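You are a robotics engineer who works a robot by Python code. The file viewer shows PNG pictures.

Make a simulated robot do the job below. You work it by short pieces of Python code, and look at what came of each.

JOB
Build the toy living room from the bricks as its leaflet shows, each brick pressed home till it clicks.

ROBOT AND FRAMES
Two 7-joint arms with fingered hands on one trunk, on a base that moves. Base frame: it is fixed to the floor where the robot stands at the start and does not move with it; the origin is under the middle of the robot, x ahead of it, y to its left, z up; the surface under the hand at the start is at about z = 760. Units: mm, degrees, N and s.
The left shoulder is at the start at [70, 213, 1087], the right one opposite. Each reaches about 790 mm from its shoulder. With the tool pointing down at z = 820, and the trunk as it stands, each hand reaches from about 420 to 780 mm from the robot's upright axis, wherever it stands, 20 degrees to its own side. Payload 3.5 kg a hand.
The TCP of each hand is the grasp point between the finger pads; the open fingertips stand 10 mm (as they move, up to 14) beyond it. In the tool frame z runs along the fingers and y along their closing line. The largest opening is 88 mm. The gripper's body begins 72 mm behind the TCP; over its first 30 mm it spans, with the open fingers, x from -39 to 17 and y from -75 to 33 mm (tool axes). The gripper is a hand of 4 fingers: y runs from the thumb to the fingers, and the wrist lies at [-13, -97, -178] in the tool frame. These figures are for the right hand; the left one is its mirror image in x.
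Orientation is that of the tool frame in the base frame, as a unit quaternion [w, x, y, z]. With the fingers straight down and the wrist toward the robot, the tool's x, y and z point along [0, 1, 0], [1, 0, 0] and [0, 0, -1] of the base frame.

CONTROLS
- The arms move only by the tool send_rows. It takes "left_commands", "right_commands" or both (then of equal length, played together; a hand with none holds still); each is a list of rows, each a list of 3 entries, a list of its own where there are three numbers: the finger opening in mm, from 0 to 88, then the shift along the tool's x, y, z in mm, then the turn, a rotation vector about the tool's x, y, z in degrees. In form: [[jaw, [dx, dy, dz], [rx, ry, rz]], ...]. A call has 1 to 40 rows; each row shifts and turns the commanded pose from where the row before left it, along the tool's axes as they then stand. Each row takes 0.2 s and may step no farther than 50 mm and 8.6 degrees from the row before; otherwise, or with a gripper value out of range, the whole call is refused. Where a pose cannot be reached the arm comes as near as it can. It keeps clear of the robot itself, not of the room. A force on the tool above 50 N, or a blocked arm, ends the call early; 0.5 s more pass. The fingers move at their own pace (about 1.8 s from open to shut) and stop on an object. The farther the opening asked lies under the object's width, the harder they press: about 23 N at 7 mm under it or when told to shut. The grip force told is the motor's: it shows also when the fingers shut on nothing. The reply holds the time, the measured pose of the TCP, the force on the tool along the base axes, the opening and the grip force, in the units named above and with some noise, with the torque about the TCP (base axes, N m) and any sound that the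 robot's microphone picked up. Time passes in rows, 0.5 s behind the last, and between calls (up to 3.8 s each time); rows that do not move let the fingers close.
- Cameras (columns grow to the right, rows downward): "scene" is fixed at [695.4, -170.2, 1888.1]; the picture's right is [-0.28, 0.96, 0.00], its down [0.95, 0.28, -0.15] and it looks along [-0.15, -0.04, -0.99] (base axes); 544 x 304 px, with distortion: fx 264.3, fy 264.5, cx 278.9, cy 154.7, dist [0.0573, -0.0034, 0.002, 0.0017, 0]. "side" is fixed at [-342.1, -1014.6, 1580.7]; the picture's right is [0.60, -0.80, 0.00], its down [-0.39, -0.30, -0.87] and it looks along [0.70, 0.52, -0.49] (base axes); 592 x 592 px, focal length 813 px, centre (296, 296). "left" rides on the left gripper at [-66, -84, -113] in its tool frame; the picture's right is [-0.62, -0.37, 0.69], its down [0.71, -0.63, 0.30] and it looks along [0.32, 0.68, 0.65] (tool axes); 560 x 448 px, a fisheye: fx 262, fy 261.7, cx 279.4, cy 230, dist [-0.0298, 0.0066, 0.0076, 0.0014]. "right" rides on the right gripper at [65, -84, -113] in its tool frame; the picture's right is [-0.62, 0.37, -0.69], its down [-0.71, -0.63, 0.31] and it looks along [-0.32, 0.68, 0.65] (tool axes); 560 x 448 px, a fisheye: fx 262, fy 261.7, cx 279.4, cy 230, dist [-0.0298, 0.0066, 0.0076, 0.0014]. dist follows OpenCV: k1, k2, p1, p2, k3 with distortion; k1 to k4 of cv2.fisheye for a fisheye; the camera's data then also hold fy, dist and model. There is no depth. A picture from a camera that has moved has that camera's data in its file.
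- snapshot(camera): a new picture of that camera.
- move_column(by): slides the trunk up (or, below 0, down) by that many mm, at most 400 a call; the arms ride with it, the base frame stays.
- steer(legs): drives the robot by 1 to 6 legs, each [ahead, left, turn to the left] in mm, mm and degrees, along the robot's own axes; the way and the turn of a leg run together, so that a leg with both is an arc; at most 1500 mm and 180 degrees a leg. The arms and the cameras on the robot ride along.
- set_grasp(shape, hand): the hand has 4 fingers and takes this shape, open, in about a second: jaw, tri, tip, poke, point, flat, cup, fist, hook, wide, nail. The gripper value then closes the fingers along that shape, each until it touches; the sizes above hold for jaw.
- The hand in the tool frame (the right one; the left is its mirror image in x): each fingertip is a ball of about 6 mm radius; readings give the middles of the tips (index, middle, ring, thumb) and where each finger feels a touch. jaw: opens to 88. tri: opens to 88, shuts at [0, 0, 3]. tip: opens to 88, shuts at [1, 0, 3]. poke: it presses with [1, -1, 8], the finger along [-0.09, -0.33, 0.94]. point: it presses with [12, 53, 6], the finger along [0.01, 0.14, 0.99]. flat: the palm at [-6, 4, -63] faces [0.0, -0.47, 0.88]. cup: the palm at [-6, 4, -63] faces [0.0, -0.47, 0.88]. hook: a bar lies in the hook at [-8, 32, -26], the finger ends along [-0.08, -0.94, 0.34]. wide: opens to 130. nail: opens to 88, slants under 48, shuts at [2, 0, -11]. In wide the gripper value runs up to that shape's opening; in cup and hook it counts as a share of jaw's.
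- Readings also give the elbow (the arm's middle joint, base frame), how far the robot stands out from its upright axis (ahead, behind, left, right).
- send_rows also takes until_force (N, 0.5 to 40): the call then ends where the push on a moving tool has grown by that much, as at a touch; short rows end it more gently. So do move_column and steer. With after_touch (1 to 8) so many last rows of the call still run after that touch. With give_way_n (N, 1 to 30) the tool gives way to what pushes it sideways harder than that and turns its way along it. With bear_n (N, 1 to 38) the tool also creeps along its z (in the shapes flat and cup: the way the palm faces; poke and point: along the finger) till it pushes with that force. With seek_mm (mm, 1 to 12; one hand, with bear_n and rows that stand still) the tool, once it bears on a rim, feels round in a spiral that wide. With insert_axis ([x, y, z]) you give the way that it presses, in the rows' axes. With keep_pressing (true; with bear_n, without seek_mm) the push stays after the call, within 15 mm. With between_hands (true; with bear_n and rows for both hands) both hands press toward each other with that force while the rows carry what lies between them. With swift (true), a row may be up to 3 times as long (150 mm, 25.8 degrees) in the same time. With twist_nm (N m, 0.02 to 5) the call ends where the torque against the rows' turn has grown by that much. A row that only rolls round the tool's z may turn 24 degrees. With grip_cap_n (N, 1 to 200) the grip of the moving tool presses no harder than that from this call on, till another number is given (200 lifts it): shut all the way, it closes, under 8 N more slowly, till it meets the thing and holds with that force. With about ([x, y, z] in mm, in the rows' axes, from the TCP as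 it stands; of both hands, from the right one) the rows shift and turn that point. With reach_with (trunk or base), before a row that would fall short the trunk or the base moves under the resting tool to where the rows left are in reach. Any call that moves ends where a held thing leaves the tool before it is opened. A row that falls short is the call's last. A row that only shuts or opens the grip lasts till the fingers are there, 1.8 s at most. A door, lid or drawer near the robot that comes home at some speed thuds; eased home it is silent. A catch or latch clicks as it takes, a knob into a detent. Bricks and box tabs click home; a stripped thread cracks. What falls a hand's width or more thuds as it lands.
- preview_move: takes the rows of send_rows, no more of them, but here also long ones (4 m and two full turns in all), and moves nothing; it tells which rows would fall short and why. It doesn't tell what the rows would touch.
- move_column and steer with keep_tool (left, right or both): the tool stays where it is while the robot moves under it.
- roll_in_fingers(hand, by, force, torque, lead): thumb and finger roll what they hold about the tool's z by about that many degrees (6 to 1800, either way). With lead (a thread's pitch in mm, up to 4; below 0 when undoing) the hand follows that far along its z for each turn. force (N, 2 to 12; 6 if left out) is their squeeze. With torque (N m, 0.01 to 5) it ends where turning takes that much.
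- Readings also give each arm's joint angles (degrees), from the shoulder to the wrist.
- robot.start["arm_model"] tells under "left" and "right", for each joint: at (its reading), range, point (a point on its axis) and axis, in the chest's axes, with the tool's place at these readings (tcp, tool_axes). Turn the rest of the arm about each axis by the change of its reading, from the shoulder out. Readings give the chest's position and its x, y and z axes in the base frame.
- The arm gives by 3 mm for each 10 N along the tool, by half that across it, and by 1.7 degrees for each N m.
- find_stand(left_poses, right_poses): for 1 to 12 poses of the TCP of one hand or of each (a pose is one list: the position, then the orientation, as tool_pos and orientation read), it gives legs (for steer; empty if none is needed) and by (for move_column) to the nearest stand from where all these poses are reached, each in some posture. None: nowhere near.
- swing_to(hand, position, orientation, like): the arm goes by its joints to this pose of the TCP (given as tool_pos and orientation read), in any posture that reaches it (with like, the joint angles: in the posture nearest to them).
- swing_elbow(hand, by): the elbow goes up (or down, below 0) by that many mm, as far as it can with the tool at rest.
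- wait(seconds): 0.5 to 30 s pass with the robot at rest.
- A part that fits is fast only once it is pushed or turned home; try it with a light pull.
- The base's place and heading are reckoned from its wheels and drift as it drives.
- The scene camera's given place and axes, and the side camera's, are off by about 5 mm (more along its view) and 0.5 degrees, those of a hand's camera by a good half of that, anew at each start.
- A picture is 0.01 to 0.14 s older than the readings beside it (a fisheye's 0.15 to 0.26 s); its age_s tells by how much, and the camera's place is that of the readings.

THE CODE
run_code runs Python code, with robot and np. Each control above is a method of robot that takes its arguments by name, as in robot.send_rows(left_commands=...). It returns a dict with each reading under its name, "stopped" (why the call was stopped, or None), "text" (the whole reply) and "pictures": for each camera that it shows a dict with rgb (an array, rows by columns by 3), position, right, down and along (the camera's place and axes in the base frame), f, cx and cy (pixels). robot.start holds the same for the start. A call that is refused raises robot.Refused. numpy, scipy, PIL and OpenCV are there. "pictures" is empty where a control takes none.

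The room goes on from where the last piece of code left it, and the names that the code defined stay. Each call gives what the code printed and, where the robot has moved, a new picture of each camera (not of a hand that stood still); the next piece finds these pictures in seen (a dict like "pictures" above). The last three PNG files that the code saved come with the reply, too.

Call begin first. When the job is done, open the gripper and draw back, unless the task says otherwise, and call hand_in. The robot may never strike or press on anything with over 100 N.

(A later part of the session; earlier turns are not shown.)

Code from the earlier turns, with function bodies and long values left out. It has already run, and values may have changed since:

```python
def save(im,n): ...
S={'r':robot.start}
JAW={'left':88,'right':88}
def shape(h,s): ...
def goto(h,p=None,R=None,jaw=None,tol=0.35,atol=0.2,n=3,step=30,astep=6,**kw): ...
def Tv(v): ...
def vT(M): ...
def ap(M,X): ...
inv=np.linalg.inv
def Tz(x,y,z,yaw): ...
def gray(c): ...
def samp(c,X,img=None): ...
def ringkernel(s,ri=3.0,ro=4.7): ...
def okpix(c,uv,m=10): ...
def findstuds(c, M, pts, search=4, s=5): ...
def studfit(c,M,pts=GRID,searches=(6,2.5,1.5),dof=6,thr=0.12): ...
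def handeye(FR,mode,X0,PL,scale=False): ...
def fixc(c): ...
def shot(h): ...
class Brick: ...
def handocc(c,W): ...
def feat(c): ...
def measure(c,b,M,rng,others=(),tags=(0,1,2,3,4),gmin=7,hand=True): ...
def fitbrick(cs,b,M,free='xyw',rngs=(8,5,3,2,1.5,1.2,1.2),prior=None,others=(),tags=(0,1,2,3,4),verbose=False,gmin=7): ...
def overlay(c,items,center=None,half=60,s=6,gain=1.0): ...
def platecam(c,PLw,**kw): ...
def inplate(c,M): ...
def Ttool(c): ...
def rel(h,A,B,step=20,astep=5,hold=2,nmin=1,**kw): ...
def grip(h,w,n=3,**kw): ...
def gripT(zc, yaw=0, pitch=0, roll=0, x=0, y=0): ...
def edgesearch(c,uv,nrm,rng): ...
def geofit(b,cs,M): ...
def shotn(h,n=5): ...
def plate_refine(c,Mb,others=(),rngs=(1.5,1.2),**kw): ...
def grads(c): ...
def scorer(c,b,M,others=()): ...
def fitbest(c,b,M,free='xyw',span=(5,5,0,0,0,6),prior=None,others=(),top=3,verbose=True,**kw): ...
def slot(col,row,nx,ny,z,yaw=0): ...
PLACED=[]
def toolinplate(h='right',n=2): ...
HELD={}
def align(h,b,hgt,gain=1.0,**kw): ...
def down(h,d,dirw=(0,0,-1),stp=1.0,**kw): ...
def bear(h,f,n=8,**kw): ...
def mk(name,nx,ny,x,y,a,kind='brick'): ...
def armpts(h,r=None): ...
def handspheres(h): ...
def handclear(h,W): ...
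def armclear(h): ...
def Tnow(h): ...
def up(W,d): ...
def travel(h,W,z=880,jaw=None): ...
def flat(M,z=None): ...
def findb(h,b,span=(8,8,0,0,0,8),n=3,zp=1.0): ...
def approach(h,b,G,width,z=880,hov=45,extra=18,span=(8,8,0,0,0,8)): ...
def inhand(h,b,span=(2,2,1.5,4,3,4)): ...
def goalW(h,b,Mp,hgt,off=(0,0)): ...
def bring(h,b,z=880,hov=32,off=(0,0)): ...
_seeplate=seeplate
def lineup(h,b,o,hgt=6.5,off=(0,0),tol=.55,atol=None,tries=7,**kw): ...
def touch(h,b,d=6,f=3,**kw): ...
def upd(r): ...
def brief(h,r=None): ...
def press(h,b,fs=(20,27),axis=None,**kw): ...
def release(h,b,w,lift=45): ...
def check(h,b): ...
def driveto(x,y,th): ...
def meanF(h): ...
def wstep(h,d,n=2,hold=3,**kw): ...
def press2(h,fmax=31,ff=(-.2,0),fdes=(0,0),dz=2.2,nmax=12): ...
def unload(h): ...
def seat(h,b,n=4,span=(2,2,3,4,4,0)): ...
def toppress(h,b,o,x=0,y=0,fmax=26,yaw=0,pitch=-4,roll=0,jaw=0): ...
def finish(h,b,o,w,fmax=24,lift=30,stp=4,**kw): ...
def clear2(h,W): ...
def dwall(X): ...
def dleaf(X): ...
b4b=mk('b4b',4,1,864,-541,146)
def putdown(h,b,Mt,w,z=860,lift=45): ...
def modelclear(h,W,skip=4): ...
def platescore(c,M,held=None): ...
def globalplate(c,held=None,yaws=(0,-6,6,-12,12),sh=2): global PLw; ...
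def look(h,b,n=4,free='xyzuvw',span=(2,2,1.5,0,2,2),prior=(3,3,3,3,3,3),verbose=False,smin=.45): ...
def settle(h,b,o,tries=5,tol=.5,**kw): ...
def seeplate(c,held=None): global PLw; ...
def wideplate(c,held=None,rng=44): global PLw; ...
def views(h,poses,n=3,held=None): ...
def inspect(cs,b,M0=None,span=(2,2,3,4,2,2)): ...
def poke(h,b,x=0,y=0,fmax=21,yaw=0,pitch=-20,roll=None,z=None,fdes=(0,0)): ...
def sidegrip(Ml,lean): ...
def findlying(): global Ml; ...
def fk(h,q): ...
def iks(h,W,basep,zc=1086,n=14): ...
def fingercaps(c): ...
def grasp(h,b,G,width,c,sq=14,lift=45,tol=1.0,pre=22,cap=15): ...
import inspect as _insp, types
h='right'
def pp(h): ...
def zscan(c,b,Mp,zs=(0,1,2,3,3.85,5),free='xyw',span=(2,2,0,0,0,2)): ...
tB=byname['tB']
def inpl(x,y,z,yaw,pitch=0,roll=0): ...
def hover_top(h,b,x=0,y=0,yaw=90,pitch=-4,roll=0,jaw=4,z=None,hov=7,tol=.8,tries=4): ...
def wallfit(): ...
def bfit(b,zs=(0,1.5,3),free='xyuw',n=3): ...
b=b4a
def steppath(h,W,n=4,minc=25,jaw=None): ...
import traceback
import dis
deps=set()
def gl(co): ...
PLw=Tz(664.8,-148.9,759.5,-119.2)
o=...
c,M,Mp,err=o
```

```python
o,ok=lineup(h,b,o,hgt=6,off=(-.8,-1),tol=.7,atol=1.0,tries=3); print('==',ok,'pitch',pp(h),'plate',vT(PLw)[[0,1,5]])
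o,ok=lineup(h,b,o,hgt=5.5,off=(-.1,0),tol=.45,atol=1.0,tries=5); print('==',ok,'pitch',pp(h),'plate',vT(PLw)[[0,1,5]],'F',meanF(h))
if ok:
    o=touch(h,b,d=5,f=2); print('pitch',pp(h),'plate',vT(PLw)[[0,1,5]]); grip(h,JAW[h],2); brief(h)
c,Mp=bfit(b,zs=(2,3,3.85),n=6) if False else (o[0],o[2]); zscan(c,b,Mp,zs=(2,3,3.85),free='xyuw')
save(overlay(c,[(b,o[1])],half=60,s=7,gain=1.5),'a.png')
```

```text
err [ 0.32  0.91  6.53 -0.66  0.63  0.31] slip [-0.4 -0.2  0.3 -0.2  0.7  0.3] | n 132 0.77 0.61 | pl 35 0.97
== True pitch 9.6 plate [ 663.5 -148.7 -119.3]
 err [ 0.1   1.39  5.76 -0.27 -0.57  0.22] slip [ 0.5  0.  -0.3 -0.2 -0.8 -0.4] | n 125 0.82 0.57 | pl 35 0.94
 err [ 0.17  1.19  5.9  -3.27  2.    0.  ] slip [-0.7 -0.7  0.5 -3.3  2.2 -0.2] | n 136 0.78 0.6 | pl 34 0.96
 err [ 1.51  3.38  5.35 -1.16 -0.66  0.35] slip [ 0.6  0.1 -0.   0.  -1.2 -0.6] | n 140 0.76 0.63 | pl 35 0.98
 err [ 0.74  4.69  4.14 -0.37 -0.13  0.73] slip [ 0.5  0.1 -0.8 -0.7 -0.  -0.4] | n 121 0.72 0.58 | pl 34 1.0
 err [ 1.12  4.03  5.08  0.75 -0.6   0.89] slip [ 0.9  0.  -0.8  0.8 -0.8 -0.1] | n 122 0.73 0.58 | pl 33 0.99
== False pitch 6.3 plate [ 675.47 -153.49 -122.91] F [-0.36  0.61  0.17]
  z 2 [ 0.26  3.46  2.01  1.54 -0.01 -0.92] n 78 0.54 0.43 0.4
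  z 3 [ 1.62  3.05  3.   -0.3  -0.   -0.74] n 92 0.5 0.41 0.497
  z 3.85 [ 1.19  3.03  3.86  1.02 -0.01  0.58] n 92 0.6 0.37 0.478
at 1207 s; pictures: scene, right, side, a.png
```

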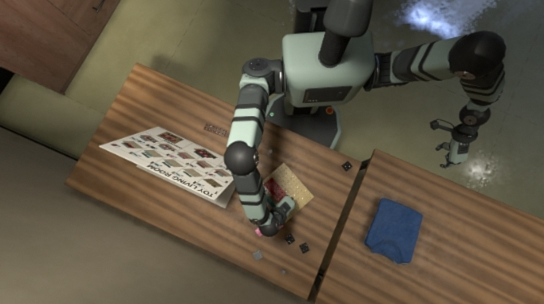

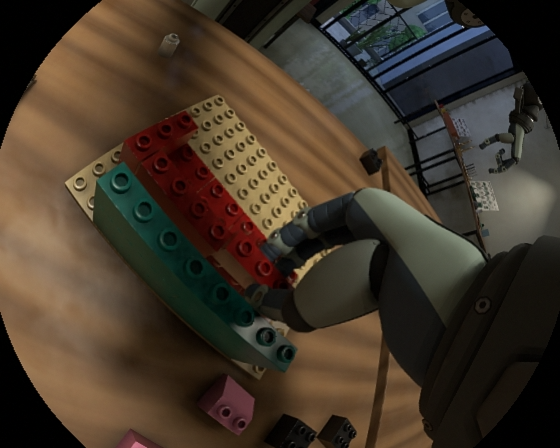

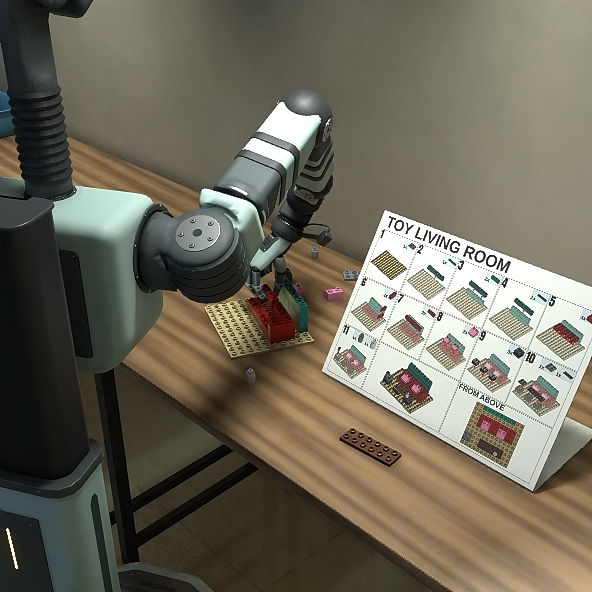

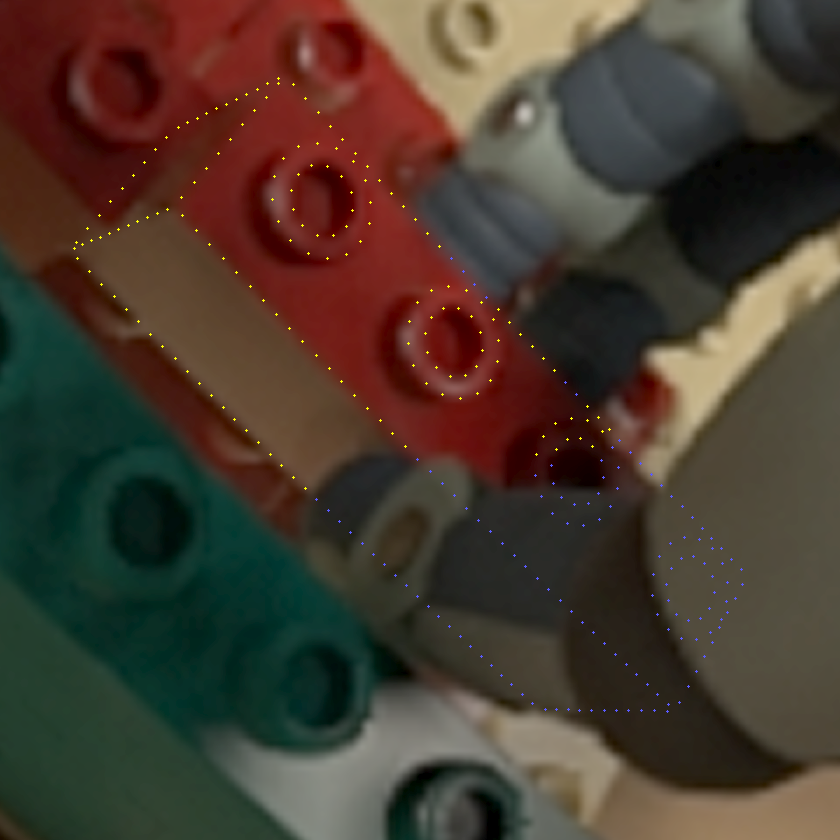

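```python
g0=slot(2,2,4,1,19.2,180); b.goal=g0@Tv([0,0,0,-8,0,0])
o=look(h,b)
o,ok=lineup(h,b,o,hgt=8,off=(-1.5,-3),tol=.8,atol=1.0,tries=3); print('==',ok,'pitch',pp(h),'plate',vT(PLw)[[0,1,5]])
o,ok=lineup(h,b,o,hgt=7,off=(-.2,0),tol=.5,atol=1.0,tries=2); print('==',ok,'pitch',pp(h),'plate',vT(PLw)[[0,1,5]],'F',meanF(h))
c,M,Mp,err=o; print(vT(inv(Mp@g0)@M)); brief(h)
save(overlay(c,[(b,o[1])]+[(k,Mp@k.goal,(0,255,255)) for k in PLACED if k.name in('tB','b4b')],half=60,s=7,gain=1.5),'a.png')
```

```text
err [ 1.19  3.34  5.6   9.01 -0.82  0.74] slip [ 0.1  0.   0.   0.3 -0.2 -0.1] | n 127 0.72 0.59 | pl 33 0.99
 err [0.63 1.54 9.12 0.91 2.12 0.12] slip [-1.3 -0.6  0.9  0.7  2.4  0.2] | n 132 0.83 0.55 | pl 35 0.91
 err [ 0.28  1.83  8.32 -0.06  0.92  0.29] slip [ 0.1  0.3 -0.5 -0.2  0.2  0.4] | n 131 0.84 0.57 | pl 35 0.95
 err [ 2.25  1.5   9.52  0.28 -0.5  -0.37] slip [-0.  -0.6  1.2  0.3 -0.9 -0.6] | n 140 0.79 0.55 | pl 35 0.94
== False pitch 7.5 plate [ 675.27 -153.72 -122.71]
 err [-0.32 -0.5   6.29 -0.41  0.89  0.36] slip [-0.2  0.4 -0.9 -0.3  1.   0.7] | n 134 0.84 0.56 | pl 35 0.97
 err [-0.37 -0.75  6.6  -0.19  0.46  0.42] slip [ 0.   0.1 -0.2 -0.1  0.3  0.2] | n 115 0.84 0.51 | pl 34 0.98
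== False pitch 7.0 plate [ 674.68 -154.53 -122.8 ] F [ 0.48  0.51 -0.02]
[-0.37  0.18  6.64 -8.19  0.49  0.39]
 t 1211.5 p [723.8, -149.2, 809.0] F [0.48, 0.51, -0.02] w 14.0 g 4.3 tips [6.4, 12.6, 3.0] [0.0, -12.4, 2.4] touch [[6.4, 8.7, 4.3], [-7.5, 8.5, 4.4], None, [0.4, -7.0, 0.3]]
at 1212 s; pictures: scene, right, side, a.png
```

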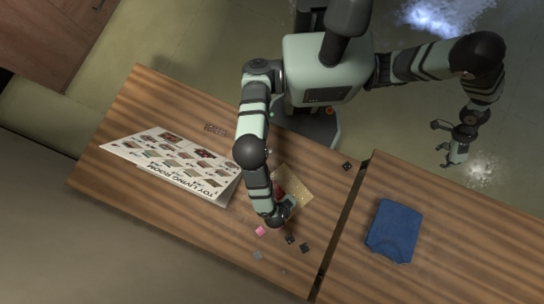

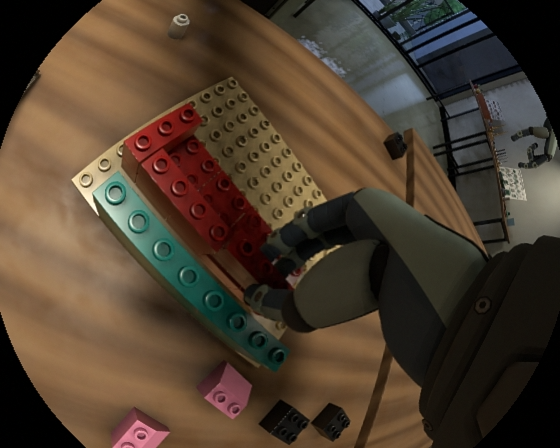

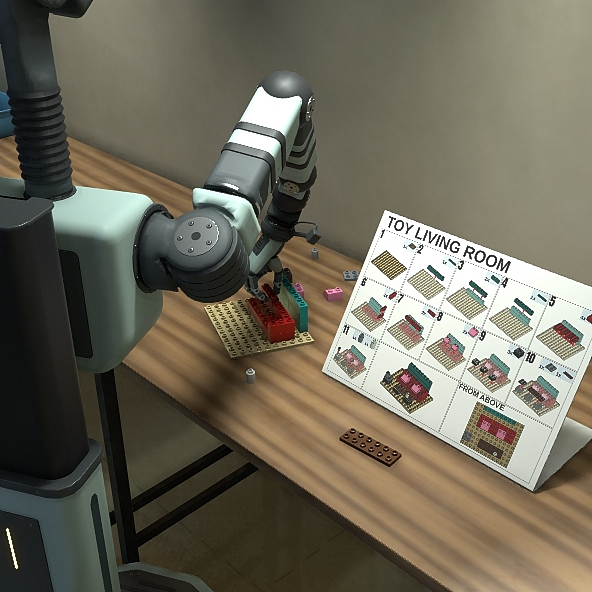

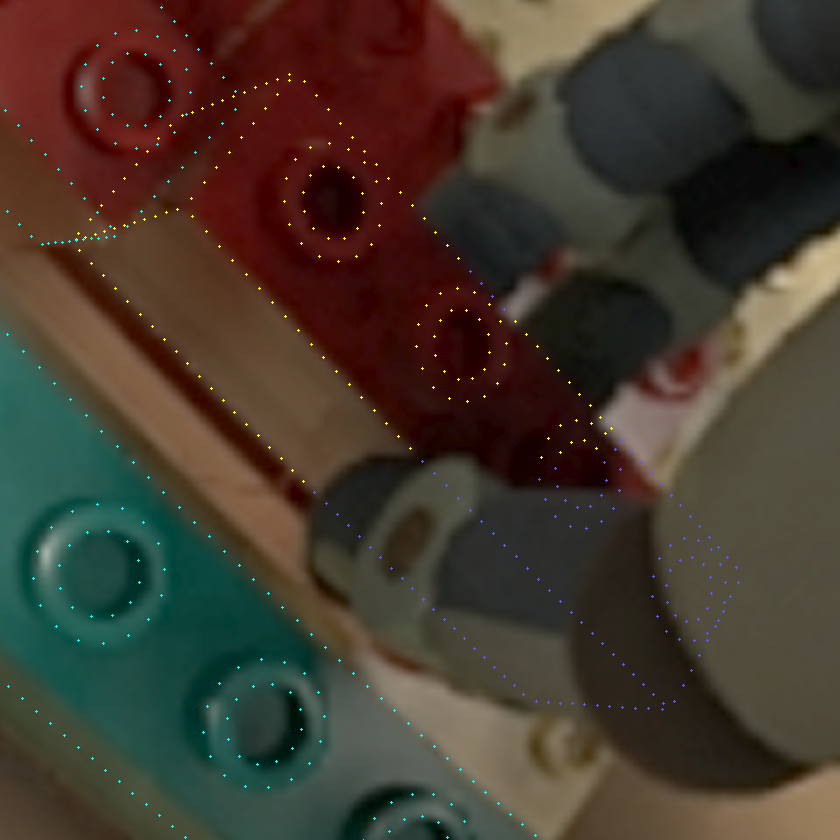

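```python
o=touch(h,b,d=6,f=2); grip(h,JAW[h],2); brief(h)
c,M,Mp,err=o; print('level frame',vT(inv(Mp@g0)@M),'pitch',pp(h),'plate',vT(PLw)[[0,1,5]])
zscan(c,b,Mp,zs=(2,3,3.85,4.8),free='xyuw')
print('tips',ap(inv(Mp@g0)@Ttool(c),c['tips'][[0,1,3]]).ravel())
save(overlay(c,[(b,o[1])],half=60,s=7,gain=1.5),'a.png')
```

```text
[stopped: stopped in row 6 (right hand): the force on the tool changed by as much as was asked; the comma ]
 F [0.0, 0.8, 0.1]
 err [ 0.48 -0.82  3.57  1.43 -1.12 -0.4 ] slip [ 0.6 -0.3  1.   1.6 -1.4 -0.8] | n 123 0.78 0.55 | pl 34 0.97
 t 1213.8 p [724.9, -147.5, 804.6] F [-0.08, 0.06, 1.11] w 14.5 g 4.6 tips [6.4, 12.6, 3.0] [0.0, -12.4, 2.4] touch [[7.2, 8.8, 3.8], [-6.8, 7.6, 4.4], None, [0.2, -8.2, 1.0]]
level frame [ 0.48 -0.31  3.65 -6.57 -1.15 -0.32] pitch 8.5 plate [ 675.53 -153.28 -122.82]
  z 2 [ 0.43 -0.11  1.98  1.26  0.    0.06] n 109 0.74 0.32 0.546
  z 3 [ 0.   -2.44  2.98 -2.97  0.06 -0.1 ] n 117 0.74 0.3 0.561
  z 3.85 [-0.14 -0.9   3.82  1.6  -0.    0.13] n 122 0.83 0.3 0.55
  z 4.8 [-0.45 -1.35  4.77  1.85 -0.04  0.  ] n 124 0.81 0.31 0.542
tips [ -6.9   12.64  13.85   6.39  13.07  13.97   0.02 -11.16  21.07]
at 1214 s; pictures: scene, right, side, a.png
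```

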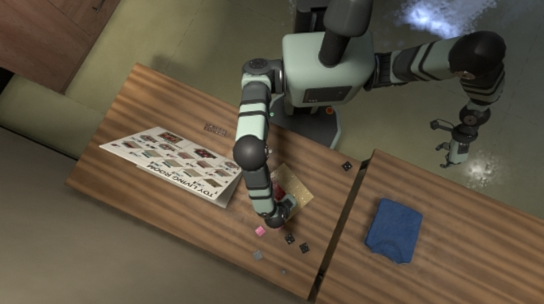

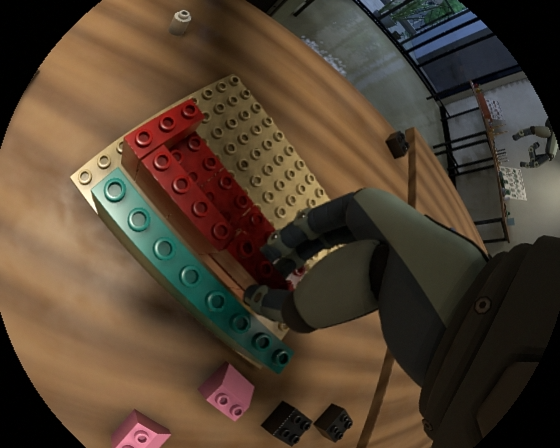

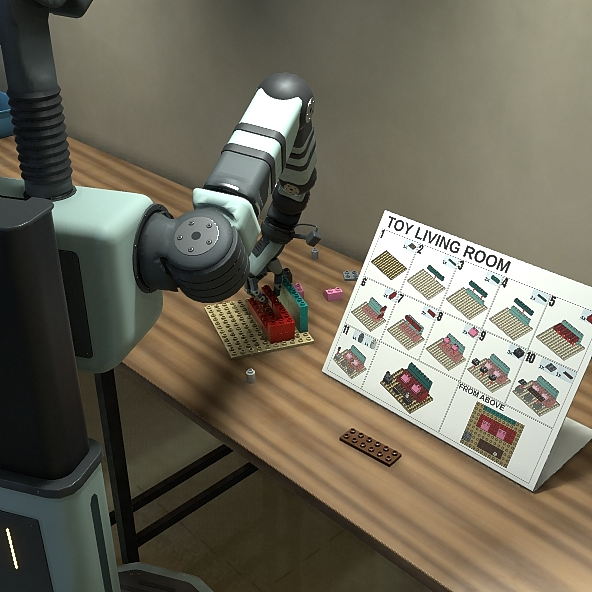

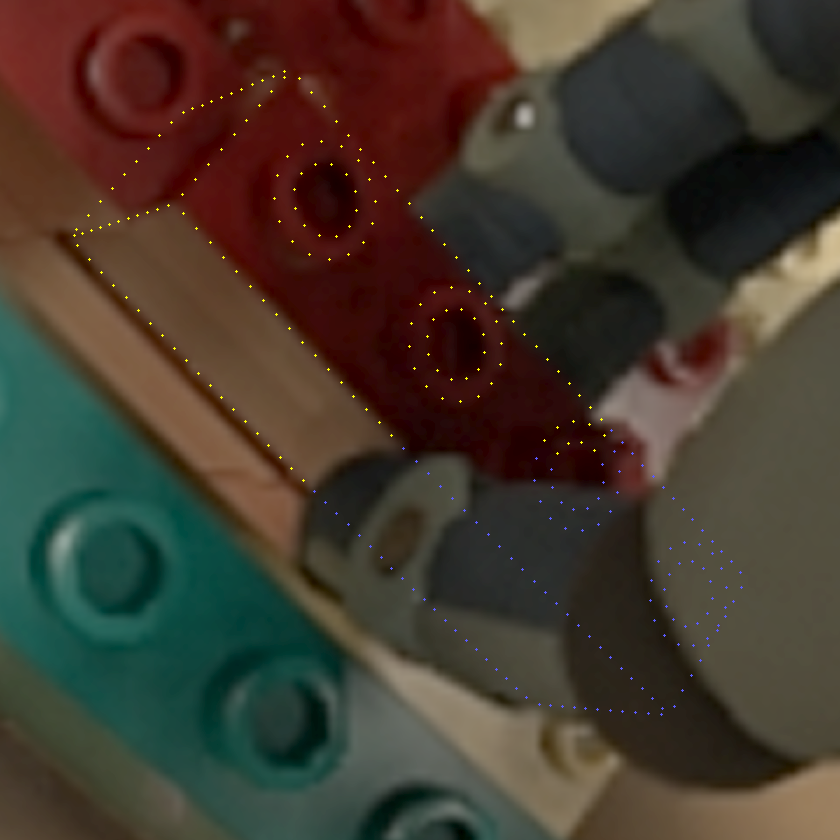

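```python
r=wstep(h,[-.3,0,-1.8]); brief(h)
o=look(h,b,span=(1,1,1.5,4,2,1)); c,M,Mp,err=o; e=vT(inv(Mp@g0)@M); print('level frame',e,'pitch',pp(h))
if abs(e[0])<1.2 and abs(e[1])<1.2 and e[2]<3.7:
    unload(h); grip(h,19,3); brief(h)
    fr=PLw[:3,:3]@np.array([0,-1.,0])
    down(h,-30,dirw=tuple(np.array([0,0,-1.])-fr*.03),stp=3,until_force=3); grip(h,19,1); HELD[h]=None
    b.goal=slot(2,2,4,1,19.2); down(h,-25,stp=8); grip(h,60,4)
    cs=views(h,[(-70,10,105,150,5),(-60,10,100,110,0)],n=4,held=b); inspect(cs,b); inspect(cs,tB,M0=tB.goal)
    save(np.hstack([overlay(c,[],center=np.array([-30,50,35.]),half=80,s=4,gain=1.5) for c in cs]),'a.png')
```

```text
t 1214.9 p [724.6, -148.2, 804.2] F [0.31, -1.03, 3.01] w 14.6 g 5.5 tips [6.4, 12.6, 3.0] [0.0, -12.4, 2.4] touch [[7.0, 7.8, 3.3], [-7.0, 8.1, 2.6], None, [-0.3, -7.5, 1.9]]
 err [ 0.37 -0.94  3.82 -0.71 -0.86 -0.39] slip [-0.3 -1.   0.9 -2.   0.3  0. ] | n 125 0.86 0.56 | pl 35 0.99
level frame [ 0.37 -0.4   3.92 -8.71 -0.89 -0.33] pitch 6.5
at 1215 s; pictures: scene, side
```

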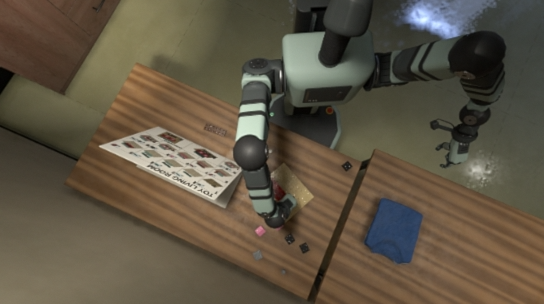

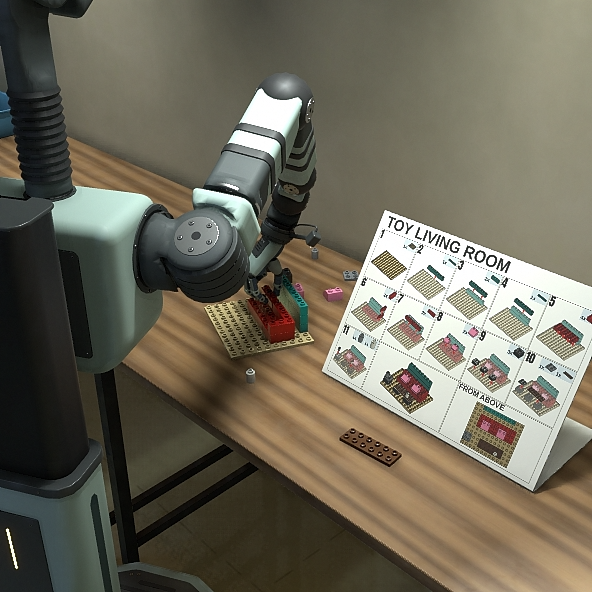

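```python
wstep(h,[.1,0,.7],n=1,hold=2); brief(h); grip(h,20,3); brief(h)
c=shotn(h,3); save(overlay(c,[],center=ap(PLw@g0,[0,0,10]),half=60,s=7,gain=1.5),'b.png')
fr=PLw[:3,:3]@np.array([0,-1.,0])
down(h,-30,stp=3,until_force=3); grip(h,20,1); HELD[h]=None
b.goal=slot(2,2,4,1,19.2); down(h,-25,stp=8); grip(h,60,4)
cs=views(h,[(-70,10,105,150,5),(-60,10,100,110,0)],n=4,held=b); inspect(cs,b); inspect(cs,tB,M0=tB.goal)
save(np.hstack([overlay(c,[],center=np.array([-30,50,35.]),half=80,s=4,gain=1.5) for c in cs]),'a.png')
```

```text
t 1215.6 p [724.5, -148.0, 804.3] F [0.8, -1.09, 2.48] w 14.6 g 5.1 tips [6.4, 12.6, 3.0] [0.0, -12.4, 2.4] touch [[7.4, 7.6, 4.4], [-7.1, 8.0, 3.3], None, [0.2, -8.1, 1.9]]
 t 1217.0 p [724.4, -147.7, 803.7] F [-0.01, -0.39, 0.98] w 16.8 g 0.0 tips [6.3, 15.6, 3.9] [0.0, -15.1, 3.0] touch None
 INSPECT b4a [-0.16  0.59  2.35  9.68  0.07 -0.01] n 392 0.72 0.57
 INSPECT tB [-0.37  0.61 -1.24  0.56  0.47  0.28] n 671 0.74 0.68
at 1227 s; pictures: scene, right, side, b.png, a.png
```

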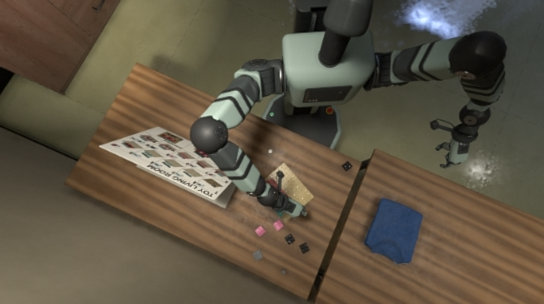

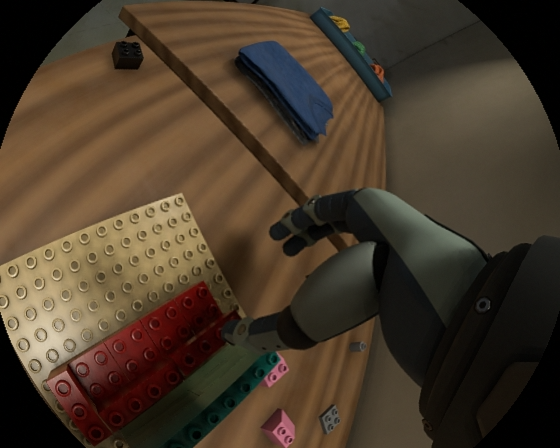

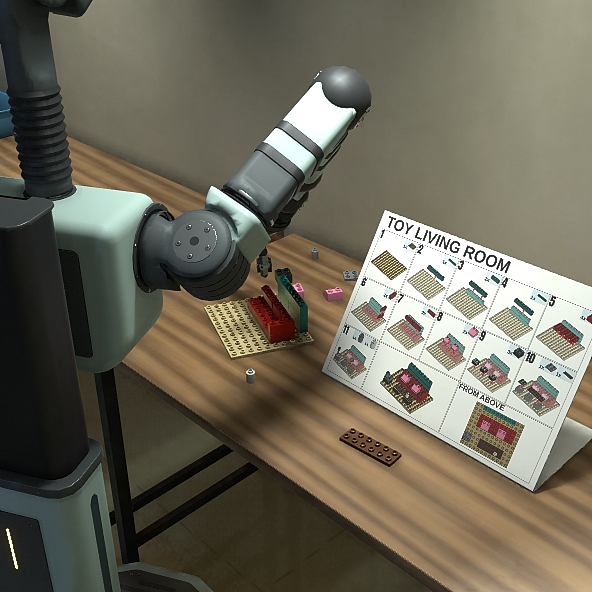

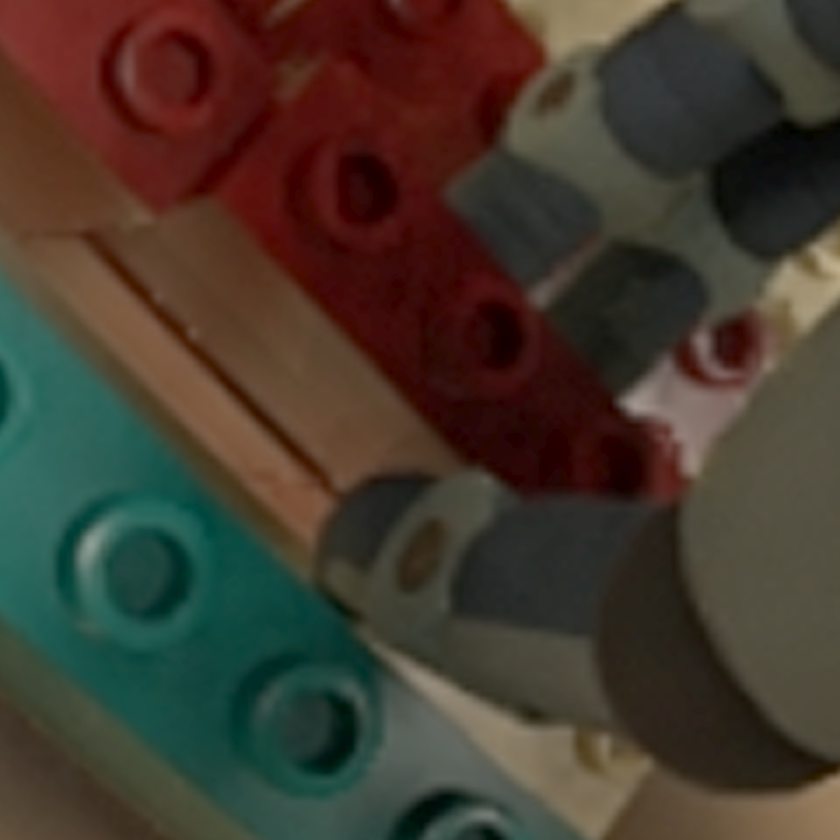

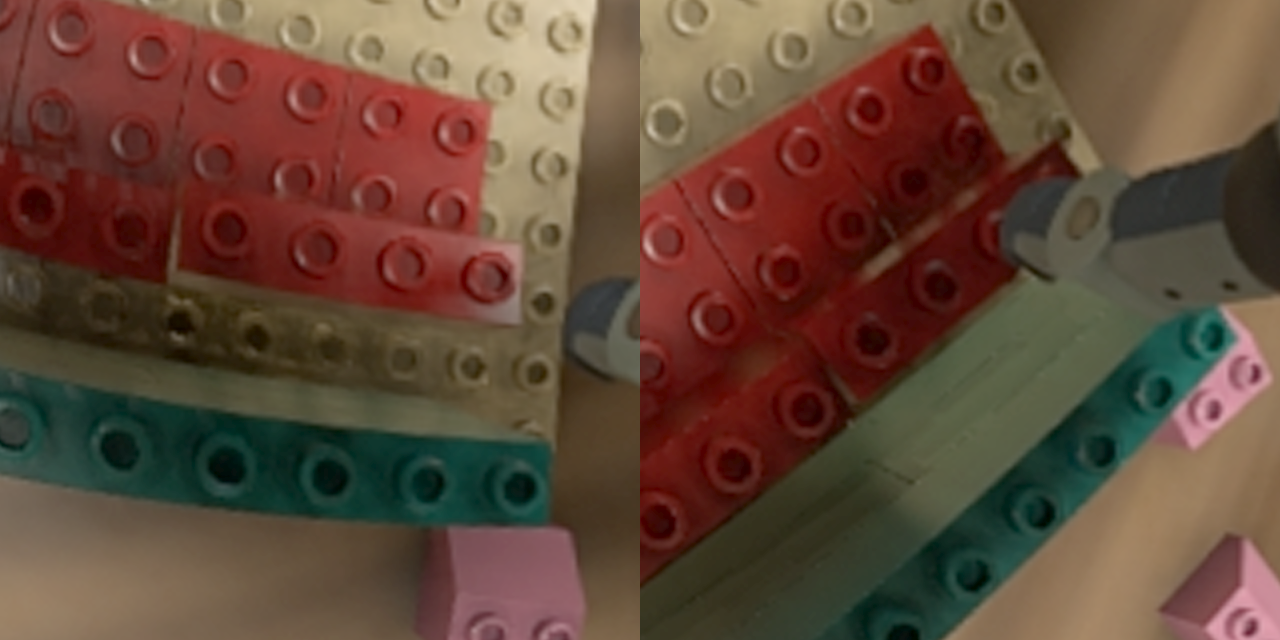

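```python
def tipsin(h,b,n=2):
    c=shotn(h,n); Mp,ip=seeplate(c,(b,PLw@b.goal) if b not in PLACED else None); return c,Mp,ap(inv(Mp@b.goal)@Ttool(c),c['tips'][[0,3]])
def pressv(h,b,tgt=(0,0),fmax=18,dz=1.5,nmax=12,gain=.6,lim=1.5,use=(0,1),fl=4):
    for i in range(nmax):
        c,Mp,t=tipsin(h,b); m=t[list(use)].mean(0); F=meanF(h); Rb=(Mp@b.goal)[:3,:3]
        e=np.array([tgt[0]-m[0],tgt[1]-m[1],0]); d=np.clip(e*gain,-lim,lim); Fb=Rb.T@F
        for j in range(2):
            if Fb[j]*d[j]<0 and abs(Fb[j])>fl: d[j]=Fb[j]*.15
        s=min(dz,max(0,(fmax+1-F[2])*.35))
        if abs(e[1])>1.5 and F[2]>5: s=min(s,.3)
        print('  tips',t.ravel().round(1),'Fb',Fb.round(1),'step',d[:2].round(1),round(s,1))
        if F[2]>fmax and abs(e[:2]).max()<.8: break
        r=wstep(h,Rb@d+[-.15*s,0,-s])
        if r.get('heard') or r['stopped']: break
    brief(h); return 'click' in (S['r'].get('heard') or '')
W=inpl(-32,30,150,90,-1); goto(h,W[:3,3],W[:3,:3],n=1,tol=3,atol=1)
shape(h,'tip'); grip(h,4,4,grip_cap_n=200)
W=inpl(-32,37,100,90,-1); goto(h,W[:3,3],W[:3,:3],n=1,tol=3,atol=1); print(armclear(h),S['r']['right_joint angles'])
c,Mp=hover_top(h,b,0,-2.8,pitch=-1,hov=8,tol=.7)
r=down(h,12,until_force=2.5); grip(h,4,3); brief(h); c,Mp=bfit(b,zs=(2,3.5))
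save(overlay(c,[],center=ap(Mp@b.goal,[0,0,15]),half=60,s=7,gain=1.6),'a.png')
```

```text
[234. 101. 103. 104.] [137.6, 29.9, 16.3, 121.6, 3.7, 8.2, -53.3]
 hover err [ 0.44 -0.27  0.06 -0.2   0.07 -0.18] tips [-7.31 -4.02 36.34  7.82 -2.47 37.62] clear [204.  80.  87.  91.]
  [stopped: stopped in row 7 (right hand): the force on the tool changed by as much as was asked; the comma ]
 t 1240.2 p [724.2, -147.7, 822.2] F [0.27, -0.1, -0.01] w 1.6 g 0.0 tips [1.6, 7.0, 4.7] [0.1, -8.1, 3.1] touch None
  z 2 [-0.26  0.06  2.   -0.28  0.   -0.08] n 100 0.67 0.34 0.389
  z 3.5 [ 0.44 -0.51  3.5   0.5  -0.01 -0.05] n 108 0.69 0.3 0.38
Traceback (most recent call last):
  File "code148", line 20, in <module>
    r=down(h,12,until_force=2.5); grip(h,4,3); brief(h); c,Mp=bfit(b,zs=(2,3.5))
                                                              ~~~~^^^^^^^^^^^^^^
  File "code130", line 6, in bfit
    print(' tips',ap(inv(Mp@b.goal)@Ttool(c),c['tips'][[0,3]]).ravel(),S['r'][h+'_touch']); return c,Mp
                                                                       ~~~~~~^^^^^^^^^^^^
KeyError: 'right_touch'
at 1240 s; pictures: scene, right, side
```

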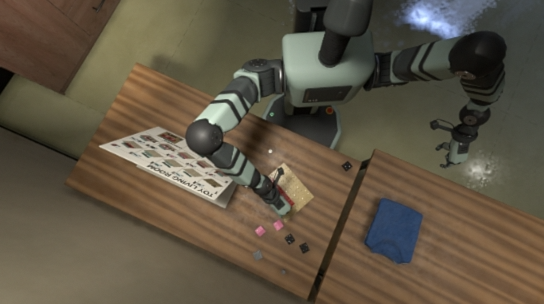

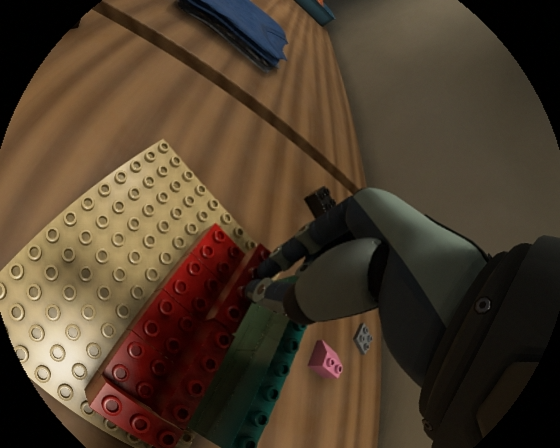

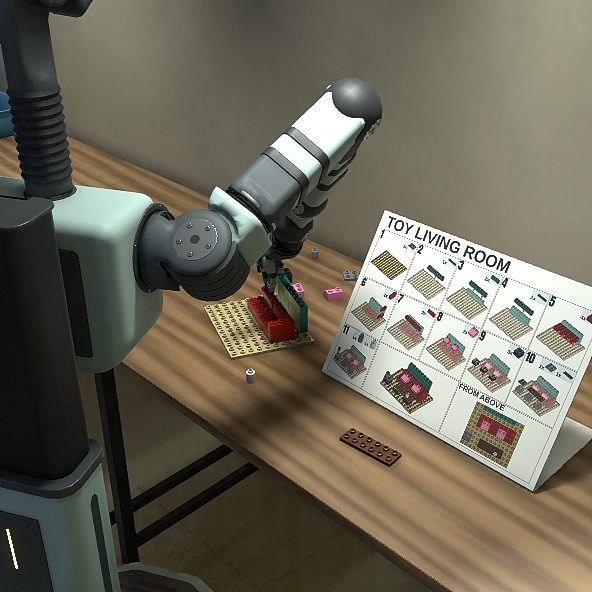

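```python
def bfit(b,zs=(0,1.5,3),n=3,span=(1,1,0,8,0,1)):
    c=shotn(h,n); Mp,ip=seeplate(c,(b,PLw@b.goal) if b not in PLACED else None); zscan(c,b,Mp,zs=zs,free='xyuw',span=span)
    print(' tips',ap(inv(Mp@b.goal)@Ttool(c),c['tips'][[0,3]]).ravel(),S['r'].get(h+'_touch')); return c,Mp
c,Mp=bfit(b,zs=(2,3.5),span=(1,1,0,12,0,1))
r=wstep(h,[-.2,0,-1.6]); brief(h)
if meanF(h)[2]<2.5: r=wstep(h,[-.2,0,-1.2]); brief(h)
c,Mp=bfit(b,zs=(2,3.5),span=(1,1,0,12,0,1))
save(overlay(c,[],center=ap(Mp@b.goal,[0,0,15]),half=60,s=7,gain=1.6),'a.png')
```

```text
z 2 [-0.28  0.49  2.06 10.3  -0.01  0.07] n 186 0.86 0.27 0.647
  z 3.5 [ 0.47 -0.07  3.45 10.51 -0.07 -0.1 ] n 183 0.87 0.27 0.661
 tips [-8.12 -3.81 32.89  7.   -2.26 34.18] None
 t 1241.3 p [724.2, -147.8, 821.7] F [-0.35, -0.51, 3.26] w 1.9 g 0.0 tips [1.6, 7.0, 4.7] [0.6, -8.9, 3.6] touch [None, None, None, [-2.2, -10.9, 10.8]]
  z 2 [-0.2   0.49  2.06 10.35 -0.08 -0.08] n 179 0.89 0.25 0.638
  z 3.5 [ 0.42 -0.07  3.45 10.6   0.09 -0.15] n 180 0.91 0.26 0.64
 tips [-7.76 -3.86 32.52  8.16 -2.82 33.27] [None, None, None, [-2.2, -10.9, 10.8]]
at 1241 s; pictures: scene, side, a.png
```

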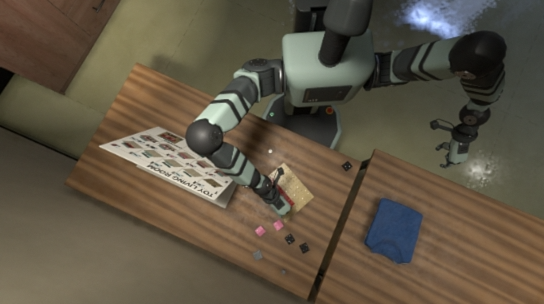

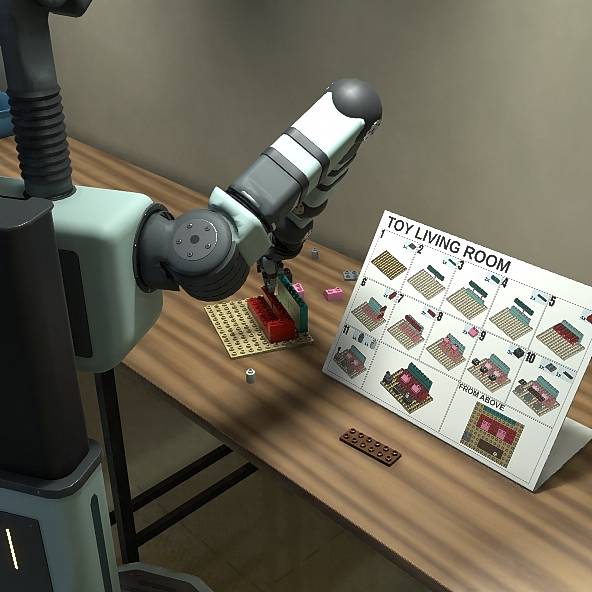

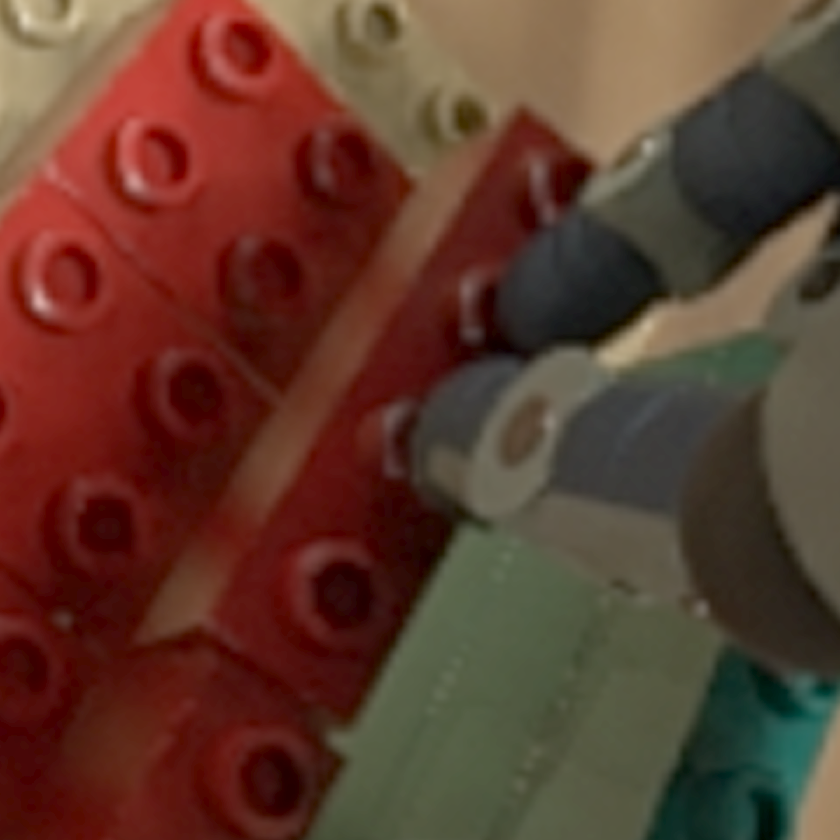

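```python
ok=pressv(h,b,tgt=(0,.6),fmax=4.5,dz=.8,nmax=5,lim=1.3); print(ok,vT(PLw)[[0,1,5]])
c,Mp=bfit(b,zs=(1.5,3),span=(1,1,0,12,0,1))
save(overlay(c,[],center=ap(Mp@b.goal,[0,0,15]),half=60,s=7,gain=1.6),'a.png')
```

```text
tips [-7.8 -3.9 32.5  8.2 -2.8 33.3] Fb [0.6 0.  3.3] step [-0.1  1.3] 0.8
  tips [-8.3 -3.1 32.2  7.6 -2.1 32.9] Fb [ 1.  -0.4  5.5] step [0.2 1.3] 0
  tips [-9.  -2.4 33.   5.8 -0.3 33.8] Fb [ 0.7 -0.7  4.8] step [1.  1.2] 0.3
  tips [-9.4 -0.5 32.5  6.7  1.  33.9] Fb [-0.7 -0.9  4.4] step [0.8 0.2] 0.4
  tips [-8.2 -0.2 32.4 12.1  2.2 33. ] Fb [-1.2 -0.6  4.4] step [-1.2 -0.2] 0.4
 t 1247.6 p [726.6, -149.9, 820.9] F [-1.27, -1.62, 6.02] w 3.8 g 0.1 tips [1.2, 8.0, 2.4] [0.3, -10.3, 3.4] touch [[3.3, 10.0, 10.0], None, None, [2.0, -13.0, 10.3]]
False [ 675.41 -154.75 -122.84]
  z 1.5 [-0.46  0.57  1.51  4.75 -0.    0.01] n 184 0.83 0.31 0.626
  z 3 [ 0.37  0.06  2.88  5.15  0.02 -0.1 ] n 183 0.86 0.29 0.637
 tips [-7.91 -0.27 34.05 10.36  0.68 32.65] [[3.3, 10.0, 10.0], None, None, [2.0, -13.0, 10.3]]
at 1248 s; pictures: scene, side, a.png
```

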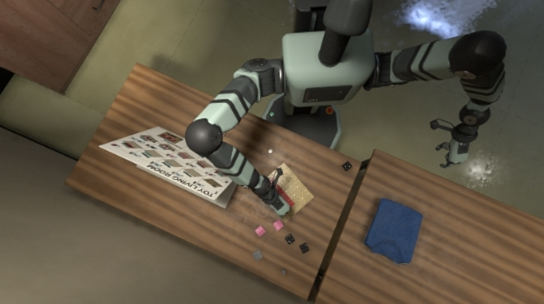

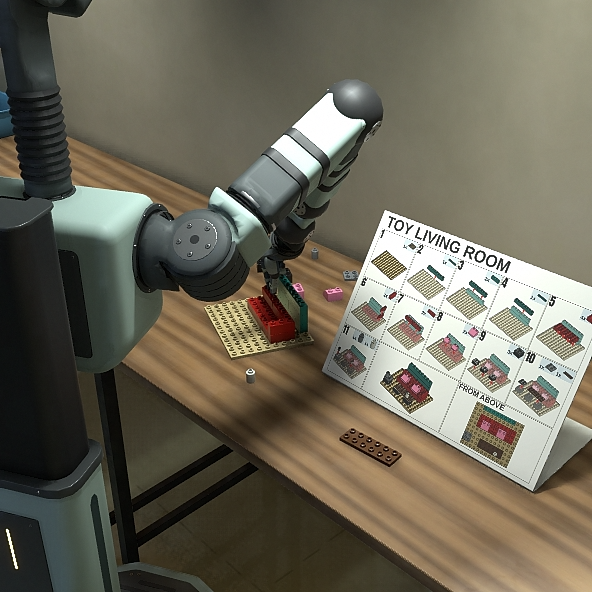

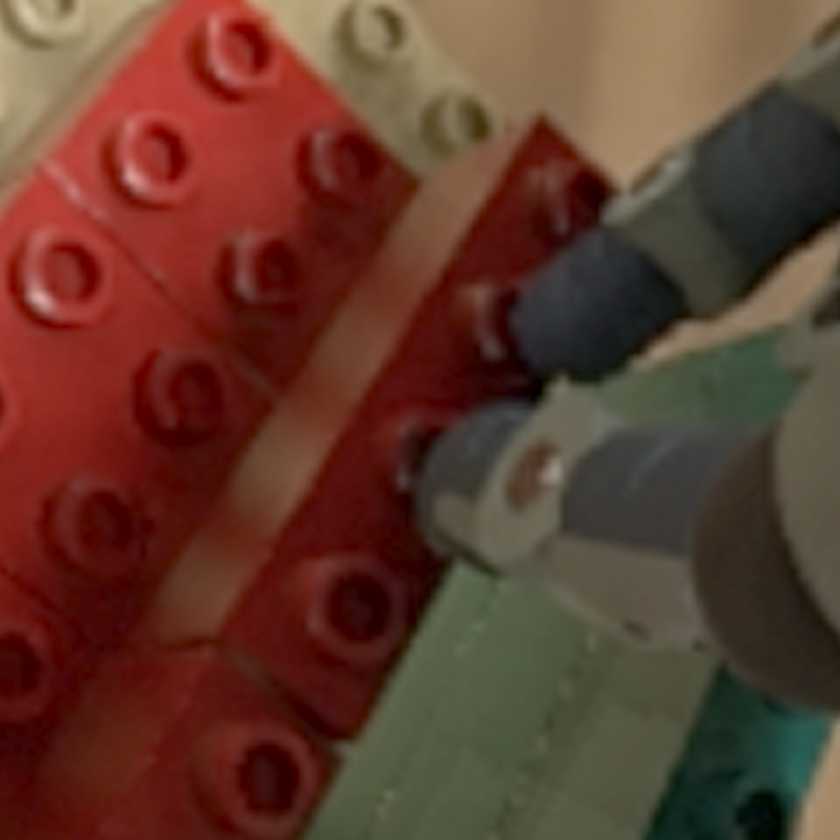

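```python
ok=pressv(h,b,tgt=(.5,1.4),fmax=15,dz=1.4,nmax=9,lim=1.0); print(ok,vT(PLw)[[0,1,5]])
c,Mp=bfit(b,zs=(0,1.5,3),span=(1,1,0,8,0,1))
save(overlay(c,[],center=ap(Mp@b.goal,[0,0,15]),half=60,s=7,gain=1.6),'a.png')
```

```text
tips [-7.9 -0.3 34.  10.4  0.7 32.6] Fb [ 2.  -0.1  6. ] step [-0.4  0.7] 1.4
  tips [-8.   0.7 31.5  9.9  2.  32.7] Fb [ 2.6 -0.7  7.6] step [-0.3  0. ] 1.4
  tips [-6.4  0.1 31.9  9.4  1.9 33.3] Fb [2.2 0.1 8.3] step [-0.6  0.2] 1.4
  tips [-6.8  0.7 30.9 10.3  2.  30.7] Fb [ 2.9  0.7 10.7] step [-0.8  0. ] 1.4
  tips [-7.2  1.1 31.5  9.3  1.6 31.6] Fb [ 4.4  1.2 13.3] step [0.7 0. ] 1.0
  HEARD click 1254.5
 t 1254.5 p [728.5, -148.8, 819.1] F [1.49, -4.32, 14.29] w 5.0 g 0.0 tips [1.0, 8.3, 2.6] [0.5, -8.2, 2.1] touch [[3.6, 10.2, 9.7], None, None, [2.2, -10.1, 8.6]]
True [ 676.37 -153.66 -122.8 ]
  z 0 [ 0.25 -0.46  0.   -0.71  0.    0.06] n 133 0.8 0.31 0.612
  z 1.5 [ 1.56 -0.48  1.5   0.96 -0.01 -0.09] n 189 0.76 0.34 0.57
  z 3 [ 1.61 -1.04  3.    1.12 -0.01 -0.13] n 177 0.59 0.37 0.522
 tips [-6.45  2.07 31.26 10.06  2.58 31.27] [[3.6, 10.2, 9.7], None, None, [2.2, -10.1, 8.6]]
at 1254 s; pictures: scene, side, a.png
```

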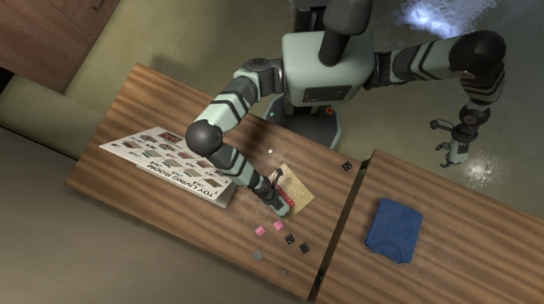

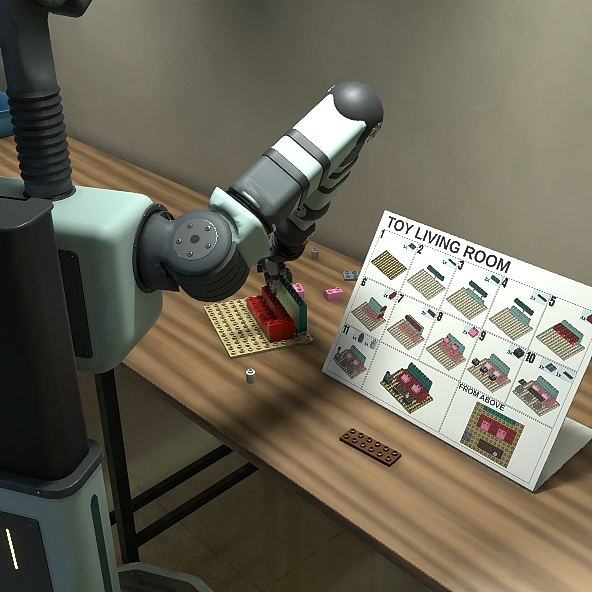

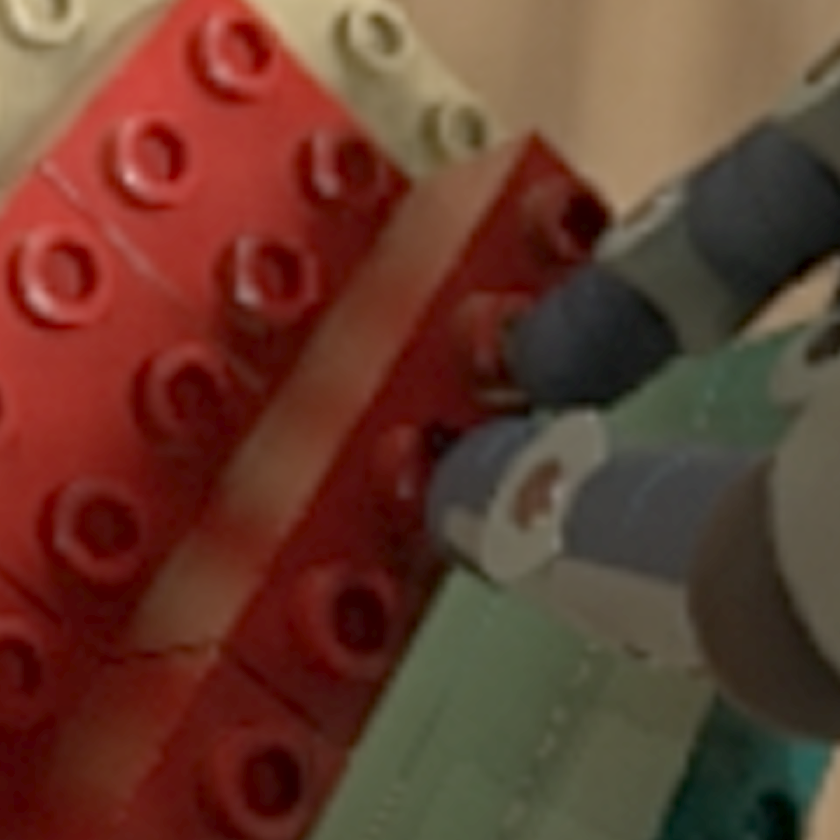

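```python
F=meanF(h); r=wstep(h,[F[0]*.3-.15,F[1]*.3,-1.5]); brief(h)
unload(h); down(h,-12,stp=3); down(h,-30,stp=8); PLACED.append(b); grip(h,50,4)
cs=views(h,[(-40,40,105,90,0),(-60,10,105,140,0),(-60,70,105,60,0)],n=4)
for k in (b,b4b,tB): inspect(cs,k,M0=k.goal)
print(vT(PLw))
ims=[overlay(c,[],center=np.array([0,50,35.]),half=80,s=4,gain=1.5) for c in cs]
save(np.hstack(ims),'a.png')
```

```text
t 1255.9 p [728.9, -148.5, 818.8] F [0.3, -2.39, 15.32] w 6.1 g 4.9 tips [1.0, 8.3, 2.6] [1.0, -9.2, 2.1] touch [[2.8, 9.2, 10.5], None, None, [1.7, -10.6, 10.2]]
  [stopped: stopped in row 3 (right hand): the held thing left the tool; the commanded pose is now the meas ]
  unloaded 1 [ 0.2 -0.7  1.3]
 INSPECT b4a [-0.25  0.21 -0.57  0.11  0.1  -0.08] n 593 0.85 0.64
 INSPECT b4b [ 0.21 -0.23 -0.46 -1.11 -0.67 -0.18] n 494 0.71 0.61
 INSPECT tB [-0.17  0.49 -0.71  0.92  0.54  0.18] n 1036 0.75 0.69
[ 678.36 -149.84  759.6    -0.04   -1.01 -122.82]
at 1269 s; pictures: scene, right, side, a.png
```

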